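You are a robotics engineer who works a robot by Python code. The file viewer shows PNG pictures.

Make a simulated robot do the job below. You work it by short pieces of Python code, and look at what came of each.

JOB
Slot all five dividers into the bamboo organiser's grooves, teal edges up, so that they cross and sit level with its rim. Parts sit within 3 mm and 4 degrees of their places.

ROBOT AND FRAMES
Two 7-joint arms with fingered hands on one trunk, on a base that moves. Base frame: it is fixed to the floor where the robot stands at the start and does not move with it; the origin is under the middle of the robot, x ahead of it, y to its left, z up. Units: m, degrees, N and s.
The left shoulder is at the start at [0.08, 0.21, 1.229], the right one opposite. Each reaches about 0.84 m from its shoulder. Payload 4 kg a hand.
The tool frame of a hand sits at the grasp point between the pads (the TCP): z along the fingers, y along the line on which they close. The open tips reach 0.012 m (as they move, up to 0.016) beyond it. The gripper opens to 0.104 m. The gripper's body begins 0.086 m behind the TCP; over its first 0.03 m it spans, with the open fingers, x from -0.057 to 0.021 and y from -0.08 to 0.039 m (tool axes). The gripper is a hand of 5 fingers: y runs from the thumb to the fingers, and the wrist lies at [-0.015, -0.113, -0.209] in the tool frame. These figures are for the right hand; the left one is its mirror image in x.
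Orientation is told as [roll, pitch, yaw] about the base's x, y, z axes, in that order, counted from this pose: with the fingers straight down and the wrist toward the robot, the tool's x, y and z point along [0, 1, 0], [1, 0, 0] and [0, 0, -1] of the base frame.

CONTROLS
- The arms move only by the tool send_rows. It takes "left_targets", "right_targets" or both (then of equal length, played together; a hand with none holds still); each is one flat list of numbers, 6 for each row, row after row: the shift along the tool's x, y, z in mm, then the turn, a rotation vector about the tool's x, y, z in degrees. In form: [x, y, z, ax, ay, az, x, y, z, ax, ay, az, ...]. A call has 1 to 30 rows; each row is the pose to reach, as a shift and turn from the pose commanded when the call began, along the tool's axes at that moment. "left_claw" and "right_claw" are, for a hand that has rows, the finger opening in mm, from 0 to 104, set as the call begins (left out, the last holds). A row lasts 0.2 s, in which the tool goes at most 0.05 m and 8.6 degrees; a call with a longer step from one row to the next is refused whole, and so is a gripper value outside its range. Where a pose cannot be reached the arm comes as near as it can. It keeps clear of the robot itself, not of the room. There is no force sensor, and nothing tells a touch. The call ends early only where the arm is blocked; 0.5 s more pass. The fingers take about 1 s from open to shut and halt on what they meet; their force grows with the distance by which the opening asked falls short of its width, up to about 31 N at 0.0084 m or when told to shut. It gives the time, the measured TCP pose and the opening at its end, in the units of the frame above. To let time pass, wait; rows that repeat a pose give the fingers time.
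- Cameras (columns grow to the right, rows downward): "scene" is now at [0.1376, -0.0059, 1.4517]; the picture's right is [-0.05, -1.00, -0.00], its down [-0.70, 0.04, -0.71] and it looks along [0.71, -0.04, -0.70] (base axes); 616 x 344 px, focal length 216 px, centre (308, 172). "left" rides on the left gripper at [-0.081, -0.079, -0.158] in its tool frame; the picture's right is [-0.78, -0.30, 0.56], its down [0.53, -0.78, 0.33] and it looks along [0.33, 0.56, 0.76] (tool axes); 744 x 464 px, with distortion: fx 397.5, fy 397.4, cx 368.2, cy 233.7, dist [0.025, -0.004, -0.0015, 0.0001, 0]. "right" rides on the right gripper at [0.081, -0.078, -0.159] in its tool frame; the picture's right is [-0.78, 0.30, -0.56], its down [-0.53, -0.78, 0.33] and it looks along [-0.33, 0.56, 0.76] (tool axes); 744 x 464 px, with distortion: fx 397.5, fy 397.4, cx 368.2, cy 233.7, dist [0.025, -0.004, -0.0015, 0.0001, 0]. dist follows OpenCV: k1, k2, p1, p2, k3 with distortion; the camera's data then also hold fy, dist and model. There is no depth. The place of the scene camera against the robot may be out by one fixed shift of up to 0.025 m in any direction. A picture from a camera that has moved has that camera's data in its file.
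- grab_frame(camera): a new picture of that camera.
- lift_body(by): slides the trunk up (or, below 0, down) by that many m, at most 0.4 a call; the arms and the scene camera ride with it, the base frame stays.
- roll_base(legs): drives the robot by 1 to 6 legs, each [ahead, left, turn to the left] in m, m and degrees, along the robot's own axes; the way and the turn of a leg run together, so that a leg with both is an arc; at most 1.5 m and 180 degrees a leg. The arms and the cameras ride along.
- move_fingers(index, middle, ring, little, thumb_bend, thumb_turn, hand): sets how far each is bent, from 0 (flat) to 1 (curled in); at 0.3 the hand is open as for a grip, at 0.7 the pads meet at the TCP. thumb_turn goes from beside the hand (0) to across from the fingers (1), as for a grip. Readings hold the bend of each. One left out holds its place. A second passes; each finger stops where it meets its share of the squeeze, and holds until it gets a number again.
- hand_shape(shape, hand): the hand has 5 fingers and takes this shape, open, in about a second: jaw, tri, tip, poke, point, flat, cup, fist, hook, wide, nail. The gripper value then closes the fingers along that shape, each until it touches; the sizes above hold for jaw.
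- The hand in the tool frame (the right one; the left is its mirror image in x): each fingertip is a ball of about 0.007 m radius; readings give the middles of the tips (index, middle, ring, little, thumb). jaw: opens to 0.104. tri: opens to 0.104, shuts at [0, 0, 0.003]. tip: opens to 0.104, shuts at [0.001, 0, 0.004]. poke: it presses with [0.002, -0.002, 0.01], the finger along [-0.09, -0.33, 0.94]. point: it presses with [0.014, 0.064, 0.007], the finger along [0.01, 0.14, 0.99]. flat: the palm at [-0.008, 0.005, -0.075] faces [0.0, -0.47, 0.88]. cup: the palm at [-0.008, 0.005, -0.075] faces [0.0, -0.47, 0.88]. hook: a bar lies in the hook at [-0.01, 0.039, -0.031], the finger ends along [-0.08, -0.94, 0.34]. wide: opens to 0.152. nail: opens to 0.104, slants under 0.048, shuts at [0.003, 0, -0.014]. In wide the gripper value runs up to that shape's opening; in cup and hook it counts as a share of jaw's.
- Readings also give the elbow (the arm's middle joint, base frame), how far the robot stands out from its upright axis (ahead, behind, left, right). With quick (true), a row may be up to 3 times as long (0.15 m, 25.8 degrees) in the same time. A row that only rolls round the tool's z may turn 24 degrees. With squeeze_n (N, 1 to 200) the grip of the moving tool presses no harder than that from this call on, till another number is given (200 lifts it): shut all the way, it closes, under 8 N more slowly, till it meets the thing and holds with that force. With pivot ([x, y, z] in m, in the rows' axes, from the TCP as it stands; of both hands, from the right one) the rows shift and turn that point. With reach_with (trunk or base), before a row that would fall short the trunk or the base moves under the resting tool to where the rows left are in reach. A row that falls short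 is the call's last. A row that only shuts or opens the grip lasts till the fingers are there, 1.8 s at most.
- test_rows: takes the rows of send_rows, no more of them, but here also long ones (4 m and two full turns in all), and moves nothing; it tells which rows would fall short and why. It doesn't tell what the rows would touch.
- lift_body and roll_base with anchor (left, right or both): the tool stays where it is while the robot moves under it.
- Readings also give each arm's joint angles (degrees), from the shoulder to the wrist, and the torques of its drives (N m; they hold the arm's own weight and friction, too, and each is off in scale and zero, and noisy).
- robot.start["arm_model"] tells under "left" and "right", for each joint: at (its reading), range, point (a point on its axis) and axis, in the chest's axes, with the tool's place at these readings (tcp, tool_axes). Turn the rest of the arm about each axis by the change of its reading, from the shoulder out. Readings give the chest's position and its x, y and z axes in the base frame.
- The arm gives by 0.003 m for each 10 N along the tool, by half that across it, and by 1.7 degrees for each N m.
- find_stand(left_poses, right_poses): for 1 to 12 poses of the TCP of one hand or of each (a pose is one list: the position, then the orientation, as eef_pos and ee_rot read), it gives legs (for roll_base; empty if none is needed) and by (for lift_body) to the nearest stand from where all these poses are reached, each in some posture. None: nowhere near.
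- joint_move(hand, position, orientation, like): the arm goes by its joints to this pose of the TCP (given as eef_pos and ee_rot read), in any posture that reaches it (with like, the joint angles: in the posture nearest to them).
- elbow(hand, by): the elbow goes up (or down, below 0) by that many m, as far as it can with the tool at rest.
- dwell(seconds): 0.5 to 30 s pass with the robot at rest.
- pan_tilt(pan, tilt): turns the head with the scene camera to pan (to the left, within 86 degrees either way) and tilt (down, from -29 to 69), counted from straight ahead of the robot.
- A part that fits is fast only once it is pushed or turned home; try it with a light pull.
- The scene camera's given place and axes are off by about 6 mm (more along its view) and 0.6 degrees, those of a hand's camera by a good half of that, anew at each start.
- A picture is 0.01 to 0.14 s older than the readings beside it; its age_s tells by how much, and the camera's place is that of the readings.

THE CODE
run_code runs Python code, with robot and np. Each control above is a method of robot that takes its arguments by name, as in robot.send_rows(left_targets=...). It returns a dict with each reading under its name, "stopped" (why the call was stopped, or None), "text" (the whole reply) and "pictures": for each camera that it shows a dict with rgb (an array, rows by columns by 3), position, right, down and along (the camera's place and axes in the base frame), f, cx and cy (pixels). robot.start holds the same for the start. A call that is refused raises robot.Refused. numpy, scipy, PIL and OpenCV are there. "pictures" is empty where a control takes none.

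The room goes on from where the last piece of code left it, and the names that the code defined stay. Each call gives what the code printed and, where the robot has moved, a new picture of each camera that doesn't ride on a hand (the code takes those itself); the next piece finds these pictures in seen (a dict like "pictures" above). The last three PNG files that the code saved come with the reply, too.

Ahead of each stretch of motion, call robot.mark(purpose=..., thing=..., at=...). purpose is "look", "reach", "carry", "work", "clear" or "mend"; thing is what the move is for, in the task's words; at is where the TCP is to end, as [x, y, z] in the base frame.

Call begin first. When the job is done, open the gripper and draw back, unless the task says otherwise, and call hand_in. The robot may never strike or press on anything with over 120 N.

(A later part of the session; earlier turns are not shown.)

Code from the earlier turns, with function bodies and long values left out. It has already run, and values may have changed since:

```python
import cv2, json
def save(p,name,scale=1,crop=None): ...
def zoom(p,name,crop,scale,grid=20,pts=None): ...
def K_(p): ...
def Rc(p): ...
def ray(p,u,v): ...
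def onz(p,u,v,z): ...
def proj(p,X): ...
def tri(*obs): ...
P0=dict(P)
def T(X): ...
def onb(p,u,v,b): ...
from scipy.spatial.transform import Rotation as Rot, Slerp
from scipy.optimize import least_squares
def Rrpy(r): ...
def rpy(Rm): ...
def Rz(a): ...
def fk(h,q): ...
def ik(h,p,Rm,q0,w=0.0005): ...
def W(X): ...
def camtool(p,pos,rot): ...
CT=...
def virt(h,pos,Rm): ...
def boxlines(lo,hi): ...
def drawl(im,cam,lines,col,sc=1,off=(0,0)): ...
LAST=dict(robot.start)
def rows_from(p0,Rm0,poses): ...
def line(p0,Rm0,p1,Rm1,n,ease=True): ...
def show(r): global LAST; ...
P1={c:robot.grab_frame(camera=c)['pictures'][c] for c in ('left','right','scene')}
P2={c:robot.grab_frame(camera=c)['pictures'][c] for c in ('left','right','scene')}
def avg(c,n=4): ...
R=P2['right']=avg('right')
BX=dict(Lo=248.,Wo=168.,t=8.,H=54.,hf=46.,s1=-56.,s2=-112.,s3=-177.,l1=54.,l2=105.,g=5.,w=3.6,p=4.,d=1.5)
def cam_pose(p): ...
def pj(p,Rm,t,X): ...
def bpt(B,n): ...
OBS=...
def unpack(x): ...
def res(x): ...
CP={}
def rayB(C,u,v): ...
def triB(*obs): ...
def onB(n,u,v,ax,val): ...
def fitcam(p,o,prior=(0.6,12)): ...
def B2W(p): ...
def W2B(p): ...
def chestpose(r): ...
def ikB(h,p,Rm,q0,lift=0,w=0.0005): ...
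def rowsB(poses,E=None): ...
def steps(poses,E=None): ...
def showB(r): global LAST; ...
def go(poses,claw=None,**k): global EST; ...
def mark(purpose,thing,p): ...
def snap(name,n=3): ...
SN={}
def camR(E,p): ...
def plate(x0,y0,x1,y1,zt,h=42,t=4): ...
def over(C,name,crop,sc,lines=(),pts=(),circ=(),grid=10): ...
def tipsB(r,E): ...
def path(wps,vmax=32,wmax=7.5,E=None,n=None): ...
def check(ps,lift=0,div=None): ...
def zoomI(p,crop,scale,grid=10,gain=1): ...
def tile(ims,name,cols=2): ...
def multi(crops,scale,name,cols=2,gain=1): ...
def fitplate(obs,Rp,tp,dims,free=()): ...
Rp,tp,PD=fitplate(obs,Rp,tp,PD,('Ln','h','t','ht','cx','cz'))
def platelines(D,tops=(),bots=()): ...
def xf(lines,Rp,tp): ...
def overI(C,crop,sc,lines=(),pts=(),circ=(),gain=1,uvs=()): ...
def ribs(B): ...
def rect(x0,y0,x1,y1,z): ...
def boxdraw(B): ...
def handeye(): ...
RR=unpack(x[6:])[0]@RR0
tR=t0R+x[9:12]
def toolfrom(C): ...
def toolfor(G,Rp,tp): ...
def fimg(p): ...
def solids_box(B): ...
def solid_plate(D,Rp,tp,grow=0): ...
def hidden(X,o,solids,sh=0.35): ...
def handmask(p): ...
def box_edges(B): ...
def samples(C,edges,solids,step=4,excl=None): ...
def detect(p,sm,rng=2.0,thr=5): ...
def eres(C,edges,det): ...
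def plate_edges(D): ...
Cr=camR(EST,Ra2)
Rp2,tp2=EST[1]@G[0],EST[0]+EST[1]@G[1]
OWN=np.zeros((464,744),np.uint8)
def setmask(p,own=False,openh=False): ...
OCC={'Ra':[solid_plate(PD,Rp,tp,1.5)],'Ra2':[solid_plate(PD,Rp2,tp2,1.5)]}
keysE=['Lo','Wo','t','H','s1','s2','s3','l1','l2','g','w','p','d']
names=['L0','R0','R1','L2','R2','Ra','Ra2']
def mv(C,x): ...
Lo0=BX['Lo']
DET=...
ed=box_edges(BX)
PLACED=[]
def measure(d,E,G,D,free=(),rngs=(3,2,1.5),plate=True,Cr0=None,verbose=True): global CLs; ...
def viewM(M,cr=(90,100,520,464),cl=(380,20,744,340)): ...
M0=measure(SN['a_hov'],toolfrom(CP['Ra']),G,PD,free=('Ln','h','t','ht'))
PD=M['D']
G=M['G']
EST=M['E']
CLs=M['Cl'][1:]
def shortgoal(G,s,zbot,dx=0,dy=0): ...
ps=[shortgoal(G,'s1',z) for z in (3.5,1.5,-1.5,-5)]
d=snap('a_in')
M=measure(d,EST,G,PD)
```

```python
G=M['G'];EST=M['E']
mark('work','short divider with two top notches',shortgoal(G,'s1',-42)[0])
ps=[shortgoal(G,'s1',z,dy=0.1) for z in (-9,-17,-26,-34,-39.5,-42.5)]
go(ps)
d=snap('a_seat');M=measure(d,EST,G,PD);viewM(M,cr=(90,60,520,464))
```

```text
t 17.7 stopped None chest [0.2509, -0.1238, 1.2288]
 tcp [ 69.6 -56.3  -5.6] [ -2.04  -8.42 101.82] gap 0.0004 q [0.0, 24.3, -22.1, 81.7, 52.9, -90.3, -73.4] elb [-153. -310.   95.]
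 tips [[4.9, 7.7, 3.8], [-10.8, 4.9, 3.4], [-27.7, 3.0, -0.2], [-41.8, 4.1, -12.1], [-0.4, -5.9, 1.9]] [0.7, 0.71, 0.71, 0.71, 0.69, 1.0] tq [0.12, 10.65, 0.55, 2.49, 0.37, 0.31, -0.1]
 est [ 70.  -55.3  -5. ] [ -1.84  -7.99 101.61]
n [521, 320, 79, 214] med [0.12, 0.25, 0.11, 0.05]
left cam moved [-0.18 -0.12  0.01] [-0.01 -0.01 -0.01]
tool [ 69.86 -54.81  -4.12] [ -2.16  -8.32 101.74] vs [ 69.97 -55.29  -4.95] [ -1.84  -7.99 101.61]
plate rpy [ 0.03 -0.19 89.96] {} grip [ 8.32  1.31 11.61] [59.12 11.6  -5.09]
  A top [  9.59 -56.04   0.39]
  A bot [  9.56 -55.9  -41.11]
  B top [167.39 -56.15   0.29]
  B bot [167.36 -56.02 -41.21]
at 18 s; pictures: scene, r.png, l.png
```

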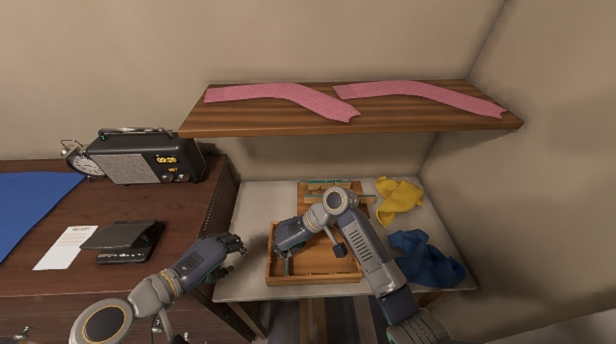

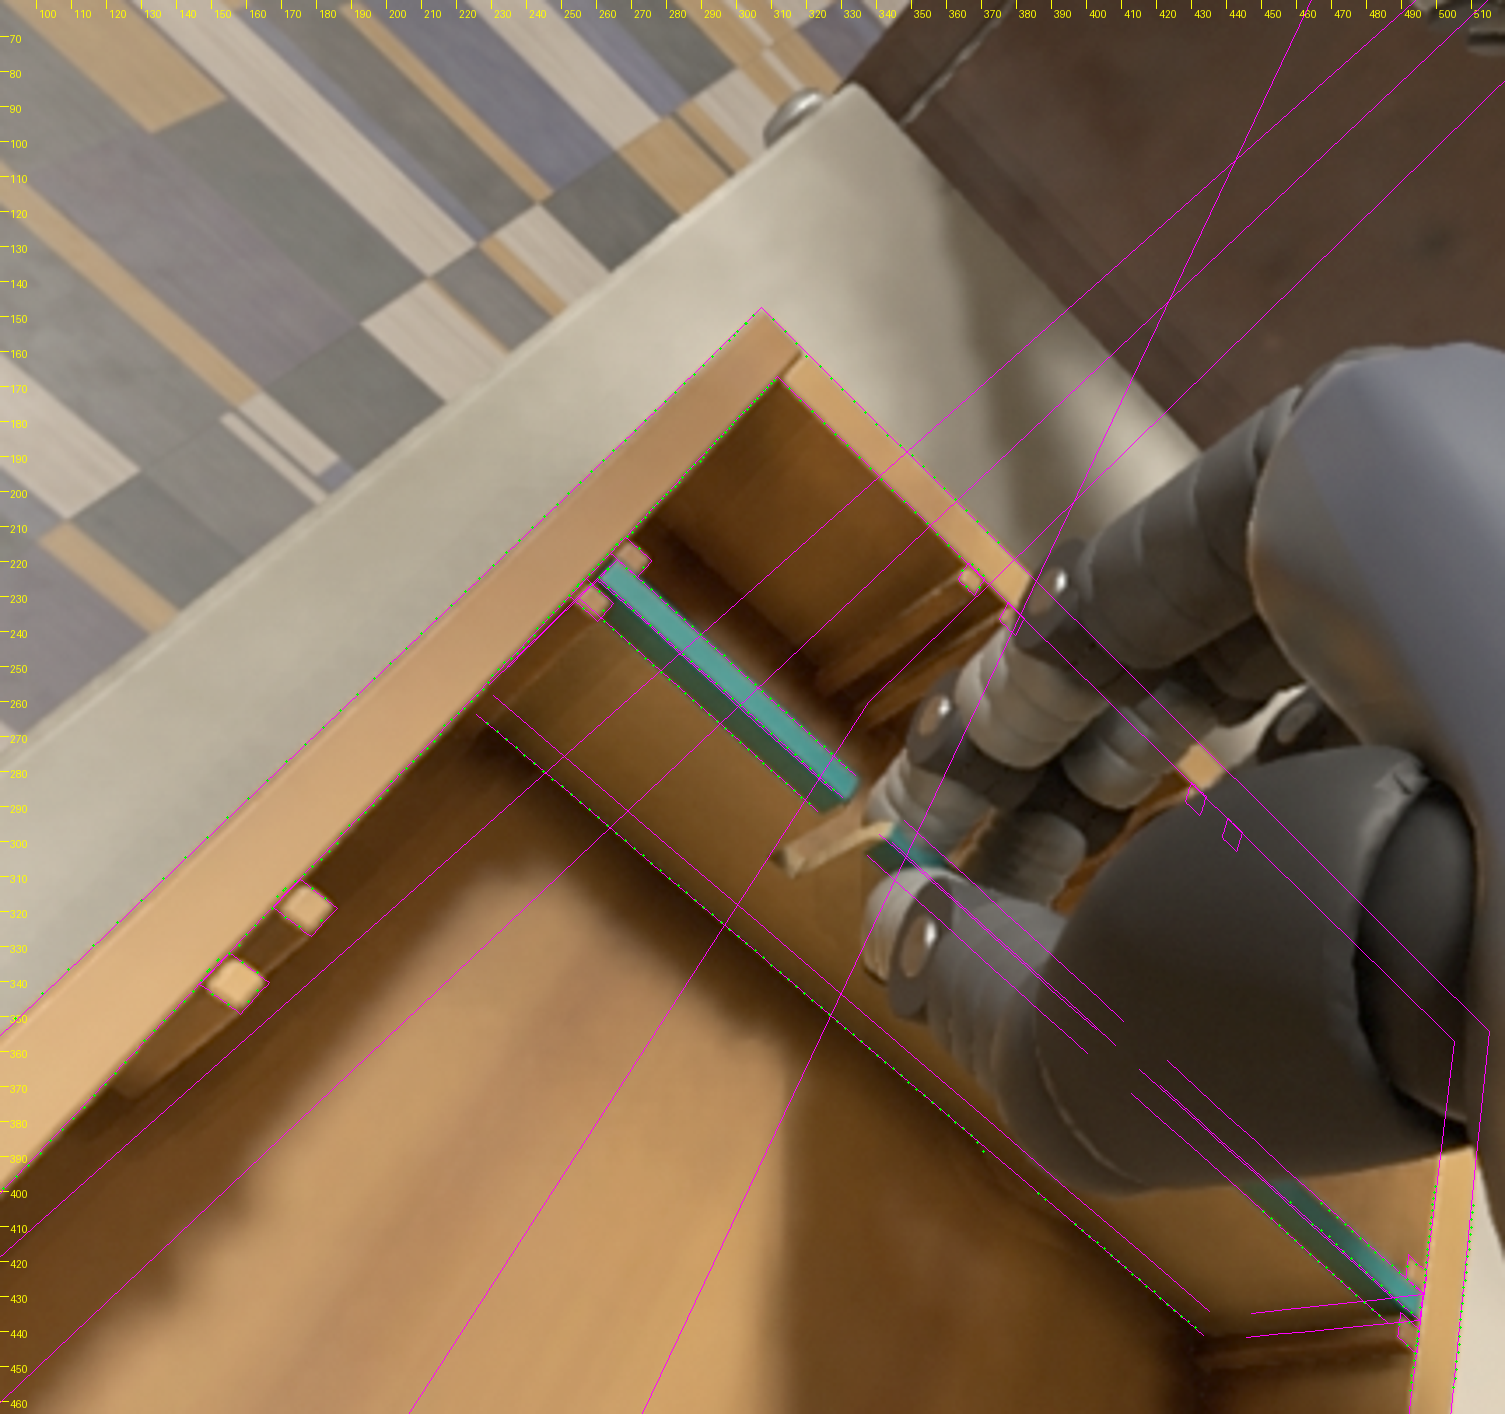

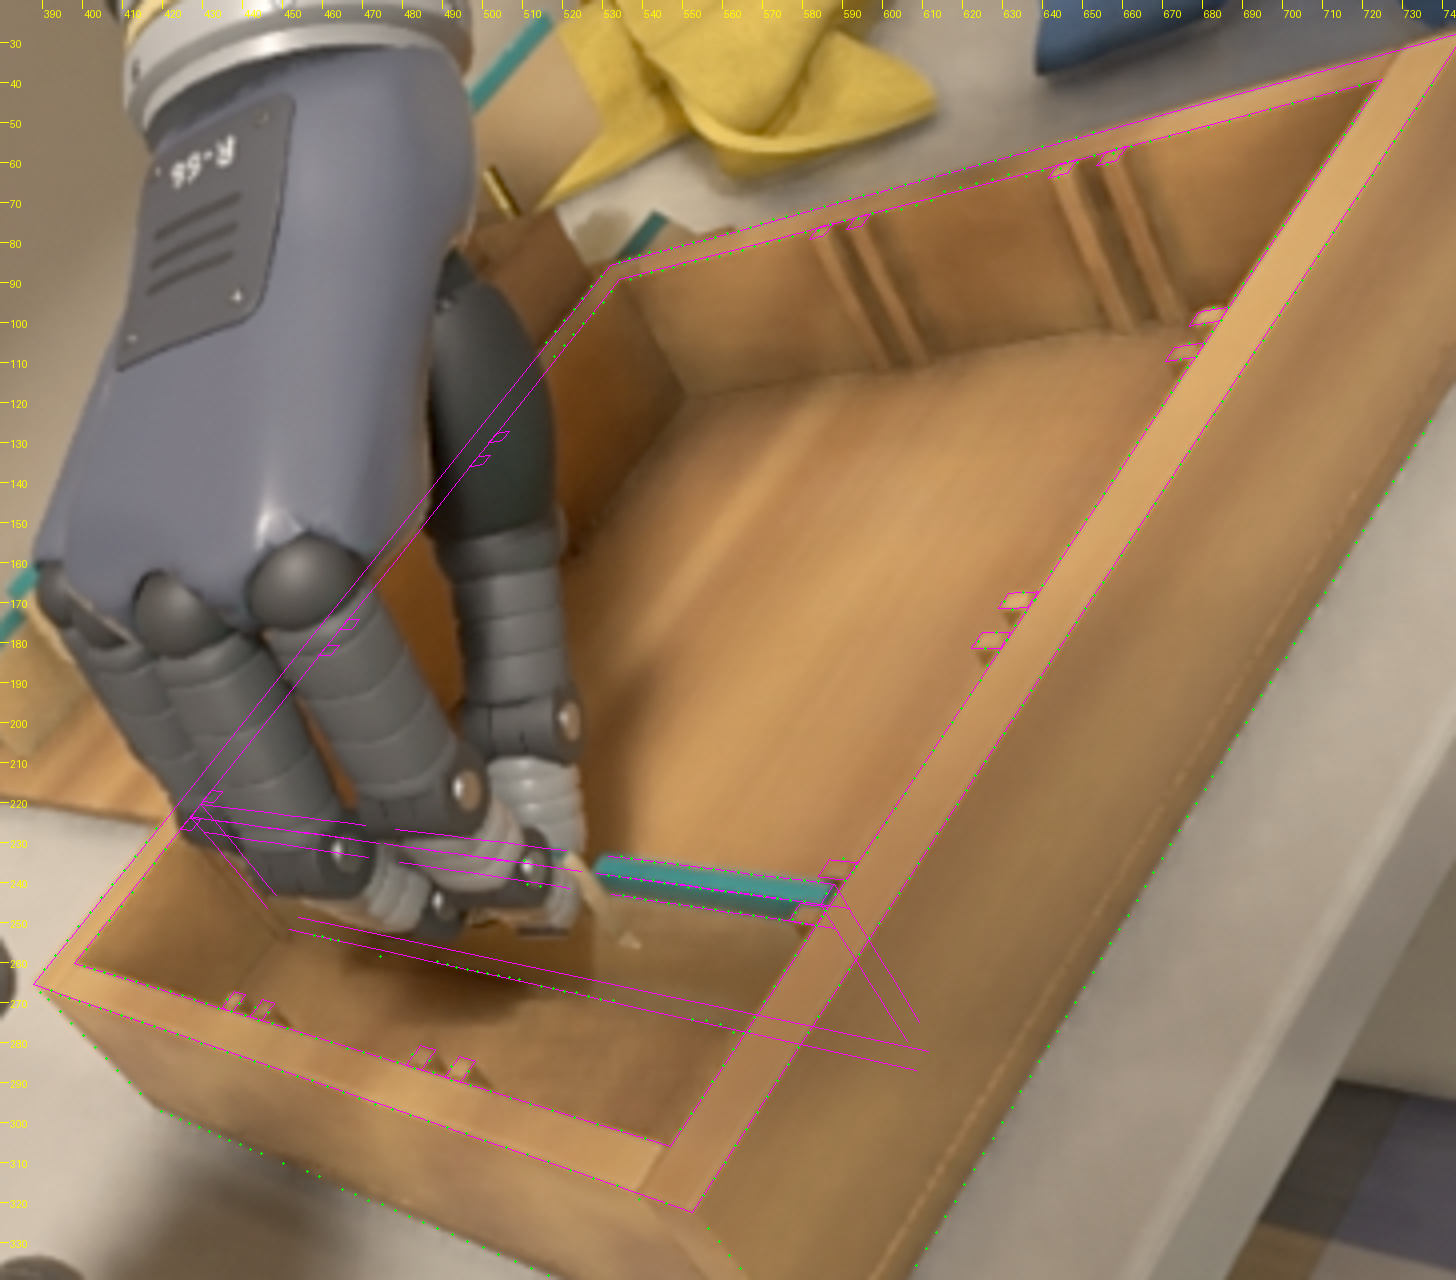

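```python
PLACED.append((dict(PD),M['Rp'],M['tp']));MA=M;CLs=M['Cl'][1:]
E=M['E']
def intool(X,E=E): return (E[1].T@(np.array(X)-E[0])).round(1)
for n,a,b in [('ix DIP',(511.5,235.5),(357,263)),('ix PIP',(496,216.5),(391,228)),('th IP',(521.5,199),(352.5,326))]:
    X,e=triB((M['Cl'],*a),(M['Cr'],*b));print(n,intool(X),e)
CLt=(M['Cl'][0],E[1].T@M['Cl'][1],E[1].T@(M['Cl'][2]-E[0]));print('left cam in tool',CLt[2])
for n,u,v,x in [('ix MCP',456,165,14),('mid MCP',424,172,-8),('mid PIP cap',465,232,-1),('mid DIP cap',490,245,-3),('th MCP',503,150,0),('th IP ctr',508,201,0)]: print(n,onB(CLt,u,v,0,x))
# refine L1 and the block
for n in ('L0','R0','R1','R2','L2'): pass
print('L1 bot right',triB(('R2',293,346.5),('R0',244,95.7),('R1',316.7,51.7)))
print('L1 teal low right',triB(('R2',322,315.3),('R0',253.3,66.5),('R1',330.3,18)))
print('L1 top right',triB(('R2',327.3,309.5),('R0',255,62.3),('R1',332.3,13),('L2',542.7,73)))
print('block NR',triB(('R2',313.5,279),('L2',516.5,71.3),('R0',237.5,33.5)),'FR',triB(('R2',328.3,242),('R0',239.7,15)))
print('block NL',triB(('R2',113,156.5),('L2',447.5,156),('L0',465,56)))
print('plate NR',triB(('R2',340,329),('R0',270.5,85.5),('R1',342,43)),triB(('R0',270.7,82),('R1',343,39)))
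print('L2 bot right',triB(('L2',529.3,52.3),('R0',290.5,45.8)),'top',triB(('L2',514,23),('R0',305.7,20.3)))
print('cloth',triB(('R0',298,122),('R1',374,85),('L2',612.5,44)),triB(('R0',288,87),('R1',362,42),('R2',362,355)))
multi([(P0['right'],200,0,320,120),(P1['right'],270,0,390,120),(P2['right'],260,230,380,350),(P2['left'],490,20,610,140)],6,'r.png')
```

```text
ix DIP [ 15.   14.4 -14.3] [0.6, 0.6]
ix PIP [ 17.3  22.9 -37.7] [0.2, 0.2]
th IP [ 11.2 -16.3 -22.5] [0.3, 0.3]
left cam in tool [ 171.5345  199.7211 -169.2287]
ix MCP [ 14.   29.2 -82.6]
mid MCP [ -8.   33.8 -84.5]
mid PIP cap [ -1.   35.1 -35.5]
mid DIP cap [-3.  18.5 -9.3]
th MCP [  0.  -36.  -53.7]
th IP ctr [  0.  -16.2 -22.1]
L1 bot right (array([ 175.7, -304.9,  -45.9]), [0.1, 0.4, 0.4])
L1 teal low right (array([ 198.4, -306.2,  -18.4]), [0.1, 0.4, 0.3])
L1 top right (array([ 203. , -307.2,  -15.7]), [0.3, 0.5, 0.0, 0.8])
block NR (array([ 206.3, -278.5,   10.6]), [0.2, 0.3, 0.3]) FR (array([ 241.4, -279.7,    4.1]), [0.4, 0.4])
block NL (array([ 207.5, -140.9,    9.3]), [0.4, 0.3, 0.6])
plate NR (array([ 206.8, -337. ,  -46.2]), [0.1, 0.3, 0.3]) (array([ 209.9, -336.3,  -43.4]), [0.0, 0.0])
L2 bot right (array([ 238.4, -344.9,   -2.6]), [0.2, 0.2]) top (array([ 238.8, -345.5,   39.5]), [0.5, 0.5])
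cloth (array([ 162. , -375.2,  -41.6]), [0.6, 1.0, 0.5]) (array([ 187.2, -347.8,  -17.3]), [1.7, 2.7, 1.2])
at 18 s; pictures: r.png
```

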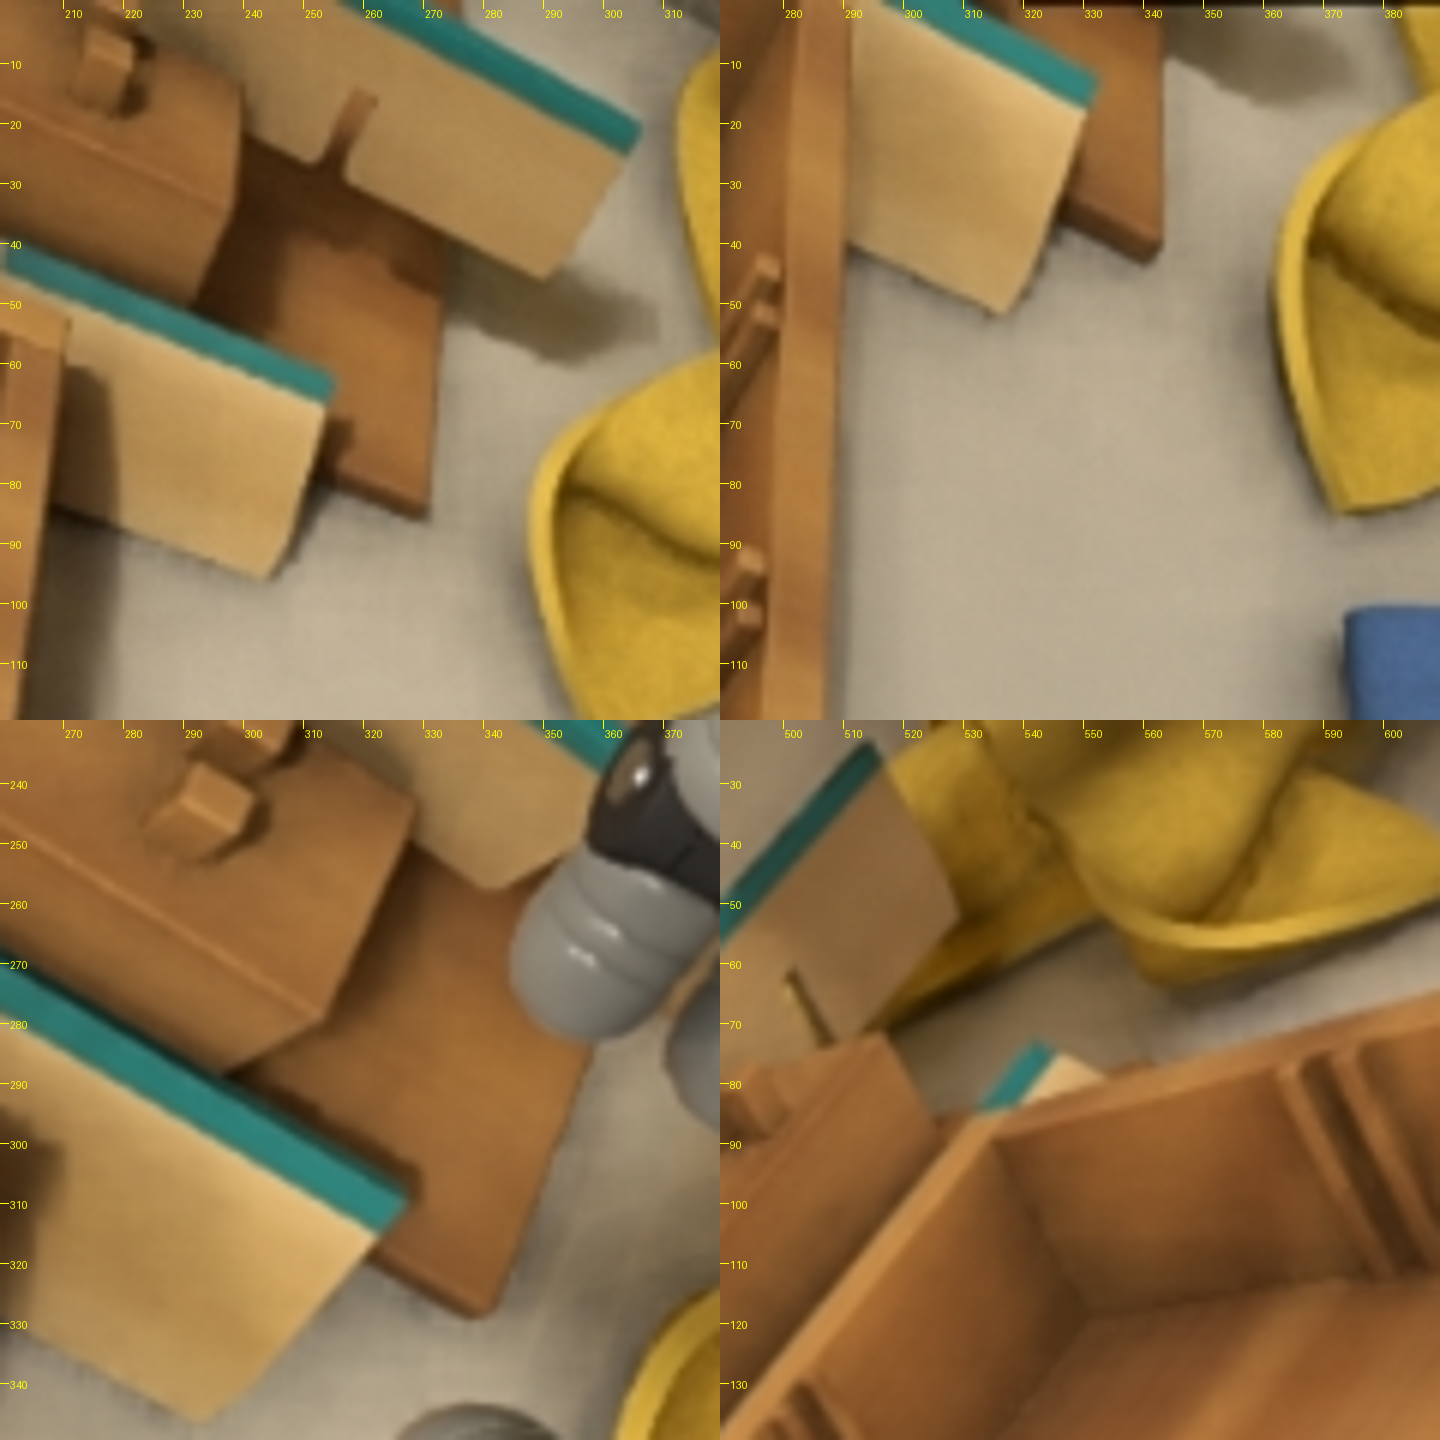

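```python
M_low=measure(SN['a_low'],SN['a_low']['est'],MA['G'],PD,Cr0=CP['Ra2'],verbose=False)
def camintool(M): E=M['E'];return (M['Cl'][0],E[1].T@M['Cl'][1],E[1].T@(M['Cl'][2]-E[0]))
multi([(SN['a_hov']['left'],370,130,490,220),(SN['a_low']['left'],380,140,500,230),(SN['a_seat']['left'],410,180,530,270),(SN['a_hov']['right'],370,0,550,125),(SN['a_low']['right'],390,0,570,135),(SN['a_pre']['left'],330,40,430,130)],5,'r.png',cols=3,gain=0.6)
```

```text
at 18 s; pictures: none, as the robot has not moved
```

View /workdir/runs/start0/r.png

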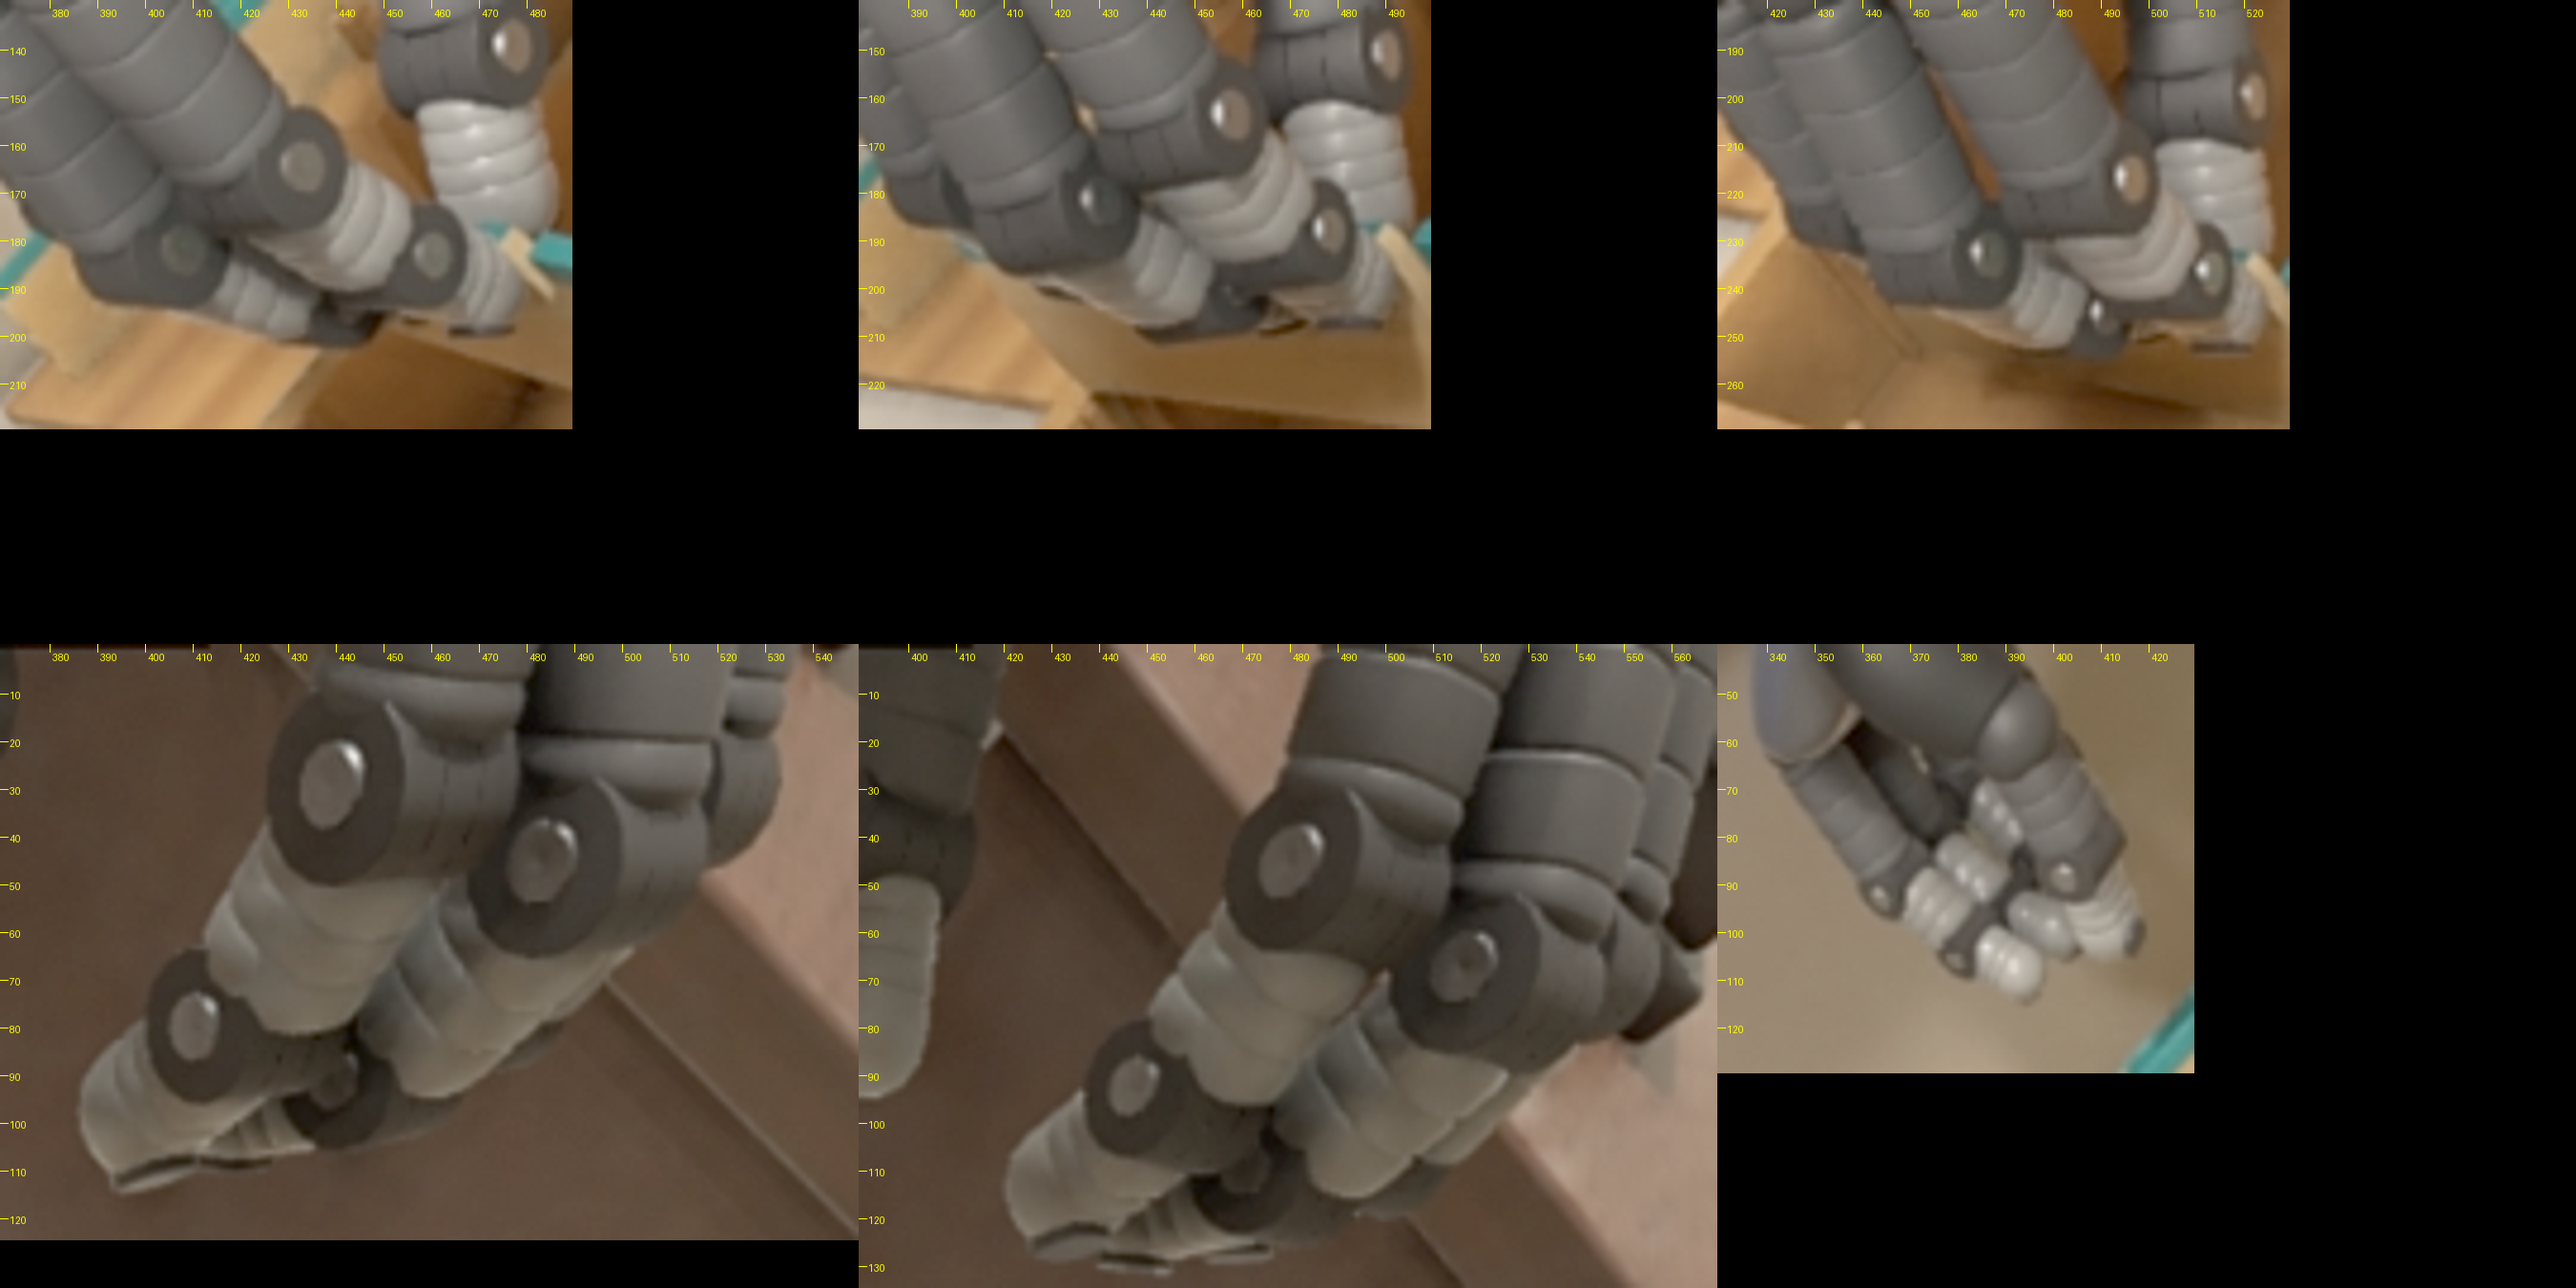

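```python
Ch,Cw,Cs=camintool(M0),camintool(M_low),camintool(MA)
print('mid PIP closed',triB((Ch,407,181.5),(Cw,429,181.5),(Cs,465.5,232)),'ix PIP',triB((Ch,433,164),(Cw,457.5,163.5),(Cs,496.3,216.7)))
print('mid DIP closed',triB((Cw,458,201),(Cs,490.5,245)))
# left hand (open 30) in its own tool frame
tL,RL=CT['left'];tL=np.array([-81,-79,-158.]);RtoolL=CLs[0]@RL.T;ptoolL=CLs[1]-RtoolL@tL;print('left tool',ptoolL,rpy(RtoolL))
for n,a,b in [('ixPIP',(439,28.7),(480,47)),('ixDIP',(410,79.7),(447,92)),('midPIP',(483,45),(516.5,67)),('midDIP',(440,92),(470,109)),('nail',(394,114),(426,127))]:
    X,e=triB((M0['Cr'],*a),(M_low['Cr'],*b));print(n,(RtoolL.T@(X-ptoolL)).round(1),e)
```

```text
mid PIP closed (array([ -2. ,  32.9, -33.6]), [0.5, 0.8, 0.8]) ix PIP (array([ 16.5,  21.8, -36.3]), [0.4, 0.3, 0.3])
mid DIP closed (array([-10.1,  10.3,  -2.3]), [0.2, 0.2])
left tool [23.6065 57.7    82.5398] [ -0.431  -27.9115 -36.5746]
ixPIP [ -9.8  29.8 -36.7] [0.8, 0.8]
ixDIP [-11.3  25.7 -12.4] [0.5, 0.5]
midPIP [  7.1  43.2 -35.8] [0.7, 0.7]
midDIP [ 5.1 33.1 -9. ] [0.0, 0.0]
nail [-6.4 20.2  9. ] [0.3, 0.3]
at 18 s; pictures: none, as the robot has not moved
```

```python
CH=(R,RR,tR)
print('open31',onB(CH,397.7,205.7,0,17),onB(CH,364.5,239.5,0,15),onB(CH,336.5,374,0,11.2))
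print('open22',onB(CH,393.5,212.5,0,17),onB(CH,361.5,246,0,15),onB(CH,341,363.5,0,11.2))
def handcaps(o):
    a=o/31.  # 0 = shut on a plate .. 1 = 31 mm open
    I=lambda p,q:np.array(p,float)+(np.array(q,float)-np.array(p,float))*a
    ixT=I((5.3,7.3,3),(6.2,22.6,3));ixD=I((7.5,14.4,-14.3),(7.5,27,-13));ixP=I((9,22.5,-37),(9,30,-37));ixM=np.array((14,25,-80.))
    mT=I((-11,6.5,3),(-11,22,3));mD=ixD+(-17.5,6,3.4);mP=ixP+(-18,12,2);mM=np.array((-7,32,-82.))
    rT=I((-27.7,5,-1),(-27,22.3,-1));rD=mD+(-17,-1,-3);rP=mP+(-18,-3,-2);rM=np.array((-27,29,-82.))
    lT=I((-42,5,-13),(-43,25.5,-13));lD=lT+(-1,7,-14);lP=I((-45,27,-47),(-45,36,-47));lM=np.array((-46,22,-85.))
    tT=I((0,-6.5,1.5),(0,-23,2));tI=I((1,-16.3,-22.3),(1,-30,-21));tM=I((0,-36,-53.7),(0,-43,-53))
    F={}
    for n,(T_,D_,P_,M_) in dict(ix=(ixT,ixD,ixP,ixM),mid=(mT,mD,mP,mM),ring=(rT,rD,rP,rM),lit=(lT,lD,lP,lM)).items():
        F[n+'1']=(T_,D_,7);F[n+'2']=(D_,P_,7.8);F[n+'3']=(P_,M_,8.7)
    F['th1']=(tT,tI,8);F['th2']=(tI,tM,10);F['th3']=(tM,np.array((0,-30,-95.)),15)
    return F
def sdbox(X,s):
    Rm,t,lo,hi=s;a=(X-t)@Rm;q=np.abs(a-(lo+hi)/2)-(hi-lo)/2
    return np.linalg.norm(np.maximum(q,0),axis=-1)+np.minimum(q.max(-1),0)
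def aabb(lo,hi): return (np.eye(3),np.zeros(3),np.array(lo,float),np.array(hi,float))
def clear(p,Rm,o,obst,thr=6):
    out={}
    for on,s in obst.items():
        best=(99,'')
        for n,(a,b,r) in handcaps(o).items():
            X=np.linspace(a,b,12)@Rm.T+p;dd=float(sdbox(X,s).min()-r)
            if dd<best[0]: best=(round(dd,1),n)
        if best[0]<thr: out[on]=best
    return out
PL=dict(PD);PL.update(Ln=237.3,tops=(105,172.4),bots=(47.4,))
def L1pose(th):  # lean from upright, about the bottom edge
    Rm=Rrpy((0,th,0));pivot=np.array([176.5+4*np.cos(np.radians(th)),-70,-48.6]);return Rm,pivot-Rm@np.array([0,2,41.5])
print(L1pose(41.5)[0]@np.array([0,-2,0])+L1pose(41.5)[1])
RL2=Rrpy((0,0,-2.42));tL2=np.array([248.6,-109.4,39.7])
OB=dict(block=aabb((206.3,-279,-48),(238,-141,10.3)),L2=solid_plate(PL,RL2,tL2),box=aabb((167.8,-255.9,-48.6),(176.3,0,0)),plate=aabb((207,-337,-49),(380,-84,-42.5)),table=aabb((0,-600,-60),(400,0,-48.6)),cloth=aabb((160,-450,-49),(260,-348,-15)))
for p,r,o,th in [((195,-298,-22),(0,-15,0),26,41.5),((194,-299,-22),(0,-18,0),28,41.5),((196,-299,-21),(0,-12,0),22,41.5),((168,-298,-16),(0,-15,0),26,0),((168,-268,-15),(0,-15,3),26,0),((171,-268,-15),(0,-12,6),18,0),((178,-268,-12),(0,-10,8),4,0)]:
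    ob=dict(OB);ob['L1']=solid_plate(PL,*L1pose(th));Rm=Rrpy(r)
    print(p,r,o,clear(np.array(p),Rm,o,ob,8),'ix',(Rm@handcaps(o)['ix1'][0]+p).round(1),'th',(Rm@handcaps(o)['th1'][0]+p).round(1))
```

```text
open31 [ 17.   36.1 -36.7] [ 15.   29.  -11.5] [ 11.2 -35.7 -22.2]
open22 [ 17.  33. -35.] [ 15.   25.4 -10.9] [ 11.2 -31.7 -22.9]
[203.9987 -70.     -14.8679]
(195, -298, -22) (0, -15, 0) 26 {'block': (2.9, 'ix2'), 'L2': (4.2, 'mid3'), 'cloth': (6.4, 'lit1'), 'L1': (1.1, 'mid1')} ix [ 215.2 -291.9  -19.7] th [ 175.9 -298.   -29.1]
(194, -299, -22) (0, -18, 0) 28 {'block': (3.9, 'ix2'), 'L2': (7.1, 'mid3'), 'cloth': (7.0, 'lit1'), 'L1': (1.0, 'mid1')} ix [ 215.  -292.9  -18.3] th [ 174.2 -299.   -30.5]
(196, -299, -21) (0, -12, 0) 22 {'block': (3.9, 'ix2'), 'L2': (1.8, 'mid3'), 'cloth': (5.5, 'lit1'), 'L1': (0.6, 'ix1')} ix [ 214.4 -293.1  -20.2] th [ 178.6 -299.   -26.6]
(168, -298, -16) (0, -15, 0) 26 {'L1': (0.3, 'mid1')} ix [ 188.2 -291.9  -13.7] th [ 148.9 -298.   -23.1]
(168, -268, -15) (0, -15, 3) 26 {'block': (1.8, 'mid2'), 'box': (5.4, 'ix2'), 'L1': (0.4, 'ix1')} ix [ 187.9 -260.9  -12.7] th [ 148.9 -269.   -22.1]
(171, -268, -15) (0, -12, 6) 18 {'block': (-0.5, 'mid2'), 'box': (4.4, 'ix1'), 'L1': (-0.7, 'ix1')} ix [ 186.8 -260.5  -14.6] th [ 155.7 -269.6  -20.1]
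(178, -268, -12) (0, -10, 8) 4 {'block': (-3.4, 'mid2'), 'box': (4.8, 'ix1'), 'L1': (-1.4, 'th1')} ix [ 186.8 -261.3  -13.3] th [ 169.9 -269.1  -15. ]
at 18 s; pictures: none, as the robot has not moved
```

```python
def handcaps(o):
    a=o/31.
    I=lambda p,q:np.array(p,float)+(np.array(q,float)-np.array(p,float))*a
    ixT=I((5.3,7.3,3),(6.2,22.6,3));ixD=I((7.5,14.4,-14.3),(7.5,29,-11.5));ixP=I((9,22.5,-37),(9,36,-36));ixM=np.array((14,25,-80.))
    mT=I((-11,6.5,3),(-11,22,3));mD=ixD+(-17.5,6,3.4);mP=ixP+(-18,12,2);mM=np.array((-7,32,-82.))
    rT=I((-27.7,5,-1),(-27,22.3,-1));rD=mD+(-17,-1,-3);rP=mP+(-18,-3,-2);rM=np.array((-27,29,-82.))
    lT=I((-42,5,-13),(-43,25.5,-13));lD=lT+(-1,7,-14);lP=I((-45,25,-47),(-45,38,-47));lM=np.array((-46,22,-85.))
    tT=I((0,-6.5,1.5),(0,-23,2));tI=I((1,-16.3,-22.3),(1,-35.7,-22));tM=I((0,-36,-53.7),(0,-45,-53))
    F={}
    for n,(T_,D_,P_,M_) in dict(ix=(ixT,ixD,ixP,ixM),mid=(mT,mD,mP,mM),ring=(rT,rD,rP,rM),lit=(lT,lD,lP,lM)).items():
        F[n+'1']=(T_,D_,7);F[n+'2']=(D_,P_,7.5);F[n+'3']=(P_,M_,8.3)
    F['th1']=(tT,tI,7.8);F['th2']=(tI,tM,10);F['th3']=(tM,np.array((0,-30,-95.)),15)
    return F
def byix(ix,r,o): Rm=Rrpy(r);return np.array(ix,float)-Rm@handcaps(o)['ix1'][0],Rm
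for ix,r,o,th in [((215,-293,-20),(0,-20,0),30,41.5),((215,-293,-20),(0,-24,0),34,41.5),((215,-293,-20),(0,-20,0),26,41.5),((215.5,-293,-19.5),(0,-22,0),30,41.5),((215.5,-293,-19.5),(0,-25,0),34,41.5),((215.5,-298,-19.5),(0,-20,-8),30,41.5),
                  ((188,-293,-15),(0,-20,0),30,0),((188,-262,-14),(0,-20,0),30,0),((188,-262,-14),(0,-20,4),30,0),((188,-268,-14),(0,-20,4),30,0),((187,-262,-14),(0,-16,4),4,0),((187,-268,-14),(0,-16,6),4,0),((187,-262,-14),(0,-20,6),4,0)]:
    ob=dict(OB);ob['L1']=solid_plate(PL,*L1pose(th));p,Rm=byix(ix,r,o)
    print(ix,r,o,'tcp',p.round(1),clear(p,Rm,o,ob,8),'th',(Rm@handcaps(o)['th1'][0]+p).round(1))
```

```text
(215, -293, -20) (0, -20, 0) 30 tcp [ 193.2 -299.2  -24.7] {'block': (4.3, 'ix2'), 'L2': (3.6, 'mid3'), 'table': (6.5, 'th1'), 'cloth': (5.4, 'lit1'), 'L1': (1.2, 'ix1')} th [ 172.8 -299.2  -34.3]
(215, -293, -20) (0, -24, 0) 34 tcp [ 191.8 -299.3  -27.1] {'block': (4.4, 'ix2'), 'L2': (6.8, 'mid3'), 'table': (1.9, 'th1'), 'cloth': (5.4, 'lit1'), 'L1': (1.0, 'ix1')} th [ 170.1 -299.3  -38.9]
(215, -293, -20) (0, -20, 0) 26 tcp [ 195.1 -299.1  -24.1] {'block': (4.2, 'ix2'), 'L2': (3.5, 'mid3'), 'cloth': (5.4, 'lit1'), 'L1': (0.8, 'th1')} th [ 176.6 -299.1  -32.8]
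(215.5, -293, -19.5) (0, -22, 0) 30 tcp [ 193.9 -299.2  -25. ] {'block': (4.4, 'ix2'), 'L2': (4.7, 'mid3'), 'table': (5.5, 'th1'), 'cloth': (5.8, 'lit1'), 'L1': (1.3, 'th1')} th [ 173.8 -299.2  -35.3]
(215.5, -293, -19.5) (0, -25, 0) 34 tcp [ 192.4 -299.3  -27. ] {'block': (4.5, 'ix2'), 'L2': (7.1, 'mid3'), 'table': (1.6, 'th1'), 'cloth': (5.7, 'lit1'), 'L1': (0.8, 'th1')} th [ 171.  -299.3  -39.2]
(215.5, -298, -19.5) (0, -20, -8) 30 tcp [ 193.1 -301.1  -24.2] {'L2': (5.1, 'mid3'), 'table': (7.0, 'th1'), 'cloth': (4.6, 'lit1'), 'L1': (1.6, 'ix1')} th [ 172.8 -298.2  -33.8]
(188, -293, -15) (0, -20, 0) 30 tcp [ 166.2 -299.2  -19.7] {'L1': (0.5, 'ix1')} th [ 145.8 -299.2  -29.3]
(188, -262, -14) (0, -20, 0) 30 tcp [ 166.2 -268.2  -18.7] {'block': (1.8, 'mid2'), 'box': (6.2, 'ix1'), 'L1': (-1.2, 'ring1')} th [ 145.8 -268.2  -28.3]
(188, -262, -14) (0, -20, 4) 30 tcp [ 166.7 -269.7  -18.7] {'block': (0.7, 'mid2'), 'box': (6.1, 'ix2'), 'L1': (0.5, 'ix1')} th [ 146.3 -271.1  -28.3]
(188, -268, -14) (0, -20, 4) 30 tcp [ 166.7 -275.7  -18.7] {'block': (1.7, 'mid2'), 'L1': (0.5, 'ix1')} th [ 146.3 -277.1  -28.3]
(187, -262, -14) (0, -16, 4) 4 tcp [ 177.7 -268.1  -13.7] {'block': (-0.1, 'mid2'), 'box': (4.9, 'th1'), 'L1': (-1.3, 'ring1')} th [ 169.8 -268.6  -17.6]
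(187, -268, -14) (0, -16, 6) 4 tcp [ 177.9 -274.4  -13.7] {'block': (-0.0, 'mid2'), 'L1': (-1.4, 'th1')} th [ 170.1 -275.2  -17.6]
(187, -262, -14) (0, -20, 6) 4 tcp [ 177.9 -268.4  -14.4] {'block': (1.4, 'mid2'), 'box': (5.0, 'ix1'), 'L1': (-1.6, 'th1')} th [ 170.3 -269.2  -18.8]
at 18 s; pictures: none, as the robot has not moved
```

```python
EST=[MA['E'][0]+np.array([0,0,-0.8]),MA['E'][1]]
pre,Rpre=byix((210,-294,22),(0,-20,0),32);print(pre)
r0=rpy(EST[1])
mark('clear','short divider with two top notches',EST[0]+[0,0,30])
go([(EST[0]+[0,0,0.8],EST[1])],claw=32)
ps=path([(EST[0]+[0,0,26],r0,14),((95,-110,52),(0,-12,75)),((160,-255,48),(0,-18,18)),((183,-294,30),(0,-20,2),20),(pre,(0,-20,0),12)],wmax=8)
print(len(ps));check(ps)
for p,Rm in ps:
    c=clear(p,Rm,32,dict(OB,rim=aabb((0,-256,-48),(176,0,0))),10)
    if c: print(p.round(),c)
```

```text
[ 187.2731 -300.229    16.9206]
t 19.1 stopped None chest [0.2511, -0.1235, 1.2286]
 tcp [ 71.2 -57.4  -6. ] [ -1.84  -8.02 101.62] gap 0.0323 q [-0.1, 24.3, -22.2, 81.6, 52.5, -90.4, -73.1] elb [-153. -310.   95.]
 tips [[6.2, 23.4, 3.7], [-10.8, 23.3, 3.1], [-28.0, 23.5, 1.1], [-42.7, 24.6, -12.0], [0.0, -23.9, 3.2]] [0.58, 0.58, 0.57, 0.58, 0.58, 1.0] tq [0.2, 14.02, 0.83, 3.79, 1.02, 0.34, -0.01]
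 est [ 69.9 -54.8  -4.1] [ -2.16  -8.32 101.74]
20
[ 70. -55.   8.] [ -2.  -8. 102.] q [ -0.  25. -22.  83.  53. -91. -71.] 0.0 wr [ 106. -193.  199.] shelf gap 105 
[ 70. -55.  19.] [ -2.  -8. 102.] q [ -0.  26. -22.  84.  54. -93. -70.] 0.0 wr [ 106. -193.  210.] shelf gap 95 
[ 71. -57.  28.] [ -2.  -9. 100.] q [ -0.  26. -21.  85.  54. -93. -68.] 0.0 wr [ 105. -197.  219.] shelf gap 87 
[ 76. -69.  38.] [-1. -9. 95.] q [  1.  25. -20.  89.  53. -93. -64.] 0.0 wr [  98. -213.  226.] shelf gap 84 
[ 84. -85.  46.] [ -1. -10.  87.] q [  3.  23. -18.  92.  51. -92. -60.] 0.0 wr [  88. -235.  232.] shelf gap 85 
[  91. -102.   51.] [ -0. -12.  79.] q [  5.  20. -16.  96.  49. -90. -55.] 0.0 wr [  76. -255.  234.] shelf gap 91 
[  98. -117.   52.] [  0. -12.  72.] q [  7.  17. -15.  99.  47. -88. -53.] 0.0 wr [  64. -270.  232.] shelf gap 100 
[ 105. -133.   52.] [  0. -13.  65.] q [  8.  15. -13. 101.  45. -85. -50.] 0.0 wr [  53. -283.  230.] shelf gap 110 
[ 112. -149.   52.] [  0. -14.  59.] q [  9.  13. -12. 104.  42. -83. -47.] 0.0 wr [  42. -294.  228.] shelf gap 120 
[ 119. -166.   51.] [  0. -14.  52.] q [ 10.  10. -11. 106.  40. -80. -45.] 0.0 wr [  32. -303.  226.] shelf gap 129 
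[ 127. -183.   51.] [  0. -15.  45.] q [ 11.   8. -10. 107.  37. -76. -41.] 0.0 wr [  22. -311.  223.] shelf gap 138 
[ 134. -201.   51.] [  0. -16.  39.] q [ 11.   7.  -9. 108.  34. -73. -38.] 0.0 wr [  14. -317.  221.] shelf gap 145 
[ 142. -218.   50.] [ -0. -16.  33.] q [ 12.   5.  -8. 109.  30. -70. -34.] 0.0 wr [   8. -321.  219.] shelf gap 152 
[ 149. -234.   49.] [ -0. -17.  26.] q [ 12.   4.  -8. 110.  27. -66. -30.] 0.0 wr [   4. -323.  216.] shelf gap 157 
[ 157. -249.   48.] [ -0. -18.  20.] q [ 12.   4.  -7. 110.  22. -63. -25.] 0.0 wr [   1. -323.  213.] shelf gap 161 
[ 165. -264.   46.] [ -0. -18.  14.] q [ 11.   3.  -7. 110.  17. -60. -19.] 0.0 wr [   0. -322.  209.] shelf gap 164 
[ 174. -279.   41.] [  0. -19.   8.] q [ 11.   2.  -7. 109.  11. -56. -12.] 0.0 wr [   1. -319.  201.] shelf gap 168 
[ 181. -291.   33.] [  0. -20.   3.] q [ 11.   2.  -8. 107.   6. -52.  -6.] 0.0 wr [   4. -316.  191.] shelf gap 172 
[ 185. -297.   26.] [  0. -20.   1.] q [ 10.   2.  -8. 105.   4. -50.  -4.] 0.0 wr [   7. -315.  183.] shelf gap 175 
[ 187. -300.   17.] [  0. -20.   0.] q [ 10.   2.  -8. 104.   3. -49.  -3.] 0.0 wr [   9. -315.  175.] shelf gap 180 
[ 70. -55.   8.] {'rim': (-5.0, 'th1')}
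[ 70. -55.  19.] {'rim': (5.8, 'th1')}
at 19 s; pictures: scene
```

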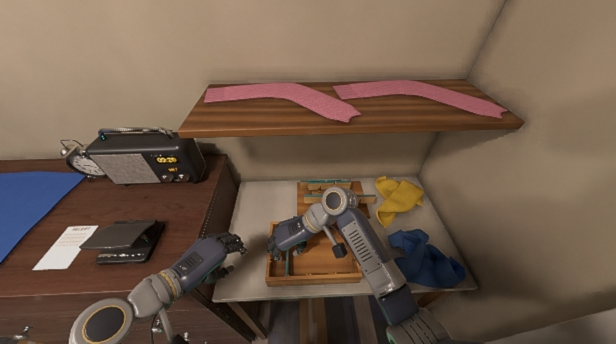

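```python
mark('reach','leaning long divider',(177,-274,-15))
go(ps)
d=snap('b_pre')
def locate(d,E,extra=(),occ=(),rngs=(4,2.5,1.5),openh=True,wpos=1.5):
    global CLs
    setmask(d['right'],own=True,openh=openh);setmask(d['left'])
    Cr=camR(E,d['right']);Cl=(d['left'],)+tuple(CLs);out=[]
    eb=box_edges(BX)+list(extra);sb=solids_box(BX)+[solid_plate(*q,grow=1.0) for q in PLACED]+list(occ)
    for C,wa,wp in ((Cl,0.1,0.6),(Cr,0.25,wpos)):
        C0=C
        for rng in rngs:
            db=detect(C[0],samples(C,eb,sb),rng)
            def f(x):
                a=mv(C,x);return np.r_[eres(a,eb,db)/0.35,Rot.from_matrix(a[1]@C0[1].T).as_rotvec(degrees=True)/wa,(a[2]-C0[2])/wp]
            C=mv(C,least_squares(f,np.zeros(6),loss='soft_l1').x)
        print(len(db),np.median(np.abs(eres(C,eb,db))).round(2) if db else None,'moved',(C[2]-C0[2]).round(2),Rot.from_matrix(C[1]@C0[1].T).as_rotvec(degrees=True).round(2));out.append(C)
    E2=toolfrom(out[1]);print('tool',E2[0].round(2),rpy(E2[1]).round(2),'vs',E[0].round(2),rpy(E[1]).round(2))
    return out[0],out[1],E2
Cl,Cr,E2=locate(d,EST)
scene_l=xf(plate_edges(PL),*L1pose(41.5))+xf(plate_edges(PL),RL2,tL2)+rect(206.3,-279,238,-141,10.3)+boxdraw(BX)
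overI(Cr,(60,60,520,464),3.3,scene_l,circ=tipsB(LAST,E2),gain=0.8).save('r.png')
overI(Cl,(440,0,700,160),6,scene_l,circ=tipsB(LAST,E2),gain=0.8).save('l.png')
```

```text
t 23.5 stopped None chest [0.2503, -0.1247, 1.2281]
 tcp [ 186.  -304.2   14.8] [ -0.19 -19.74   0.02] gap 0.0324 q [10.4, 1.5, -7.0, 104.0, 3.1, -48.7, -3.5] elb [-275. -305.   75.]
 tips [[6.2, 23.4, 3.7], [-10.8, 23.3, 3.1], [-28.0, 23.5, 1.1], [-42.7, 24.6, -12.0], [0.0, -23.9, 3.2]] [0.58, 0.58, 0.57, 0.58, 0.58, 1.0] tq [-0.04, 8.58, 0.12, 4.47, -0.12, 1.36, 0.02]
 est [ 187.3 -300.2   16.9] [  0. -20.   0.]
608 0.14 moved [ 0.1  -0.1  -0.18] [-0. -0. -0.]
171 0.16 moved [0.13 1.01 0.01] [-0.18  0.01  0.06]
tool [ 187.47 -299.47   17.16] [ -0.19 -19.99   0.12] vs [ 187.27 -300.23   16.92] [  0. -20.   0.]
at 23 s; pictures: scene, r.png, l.png
```

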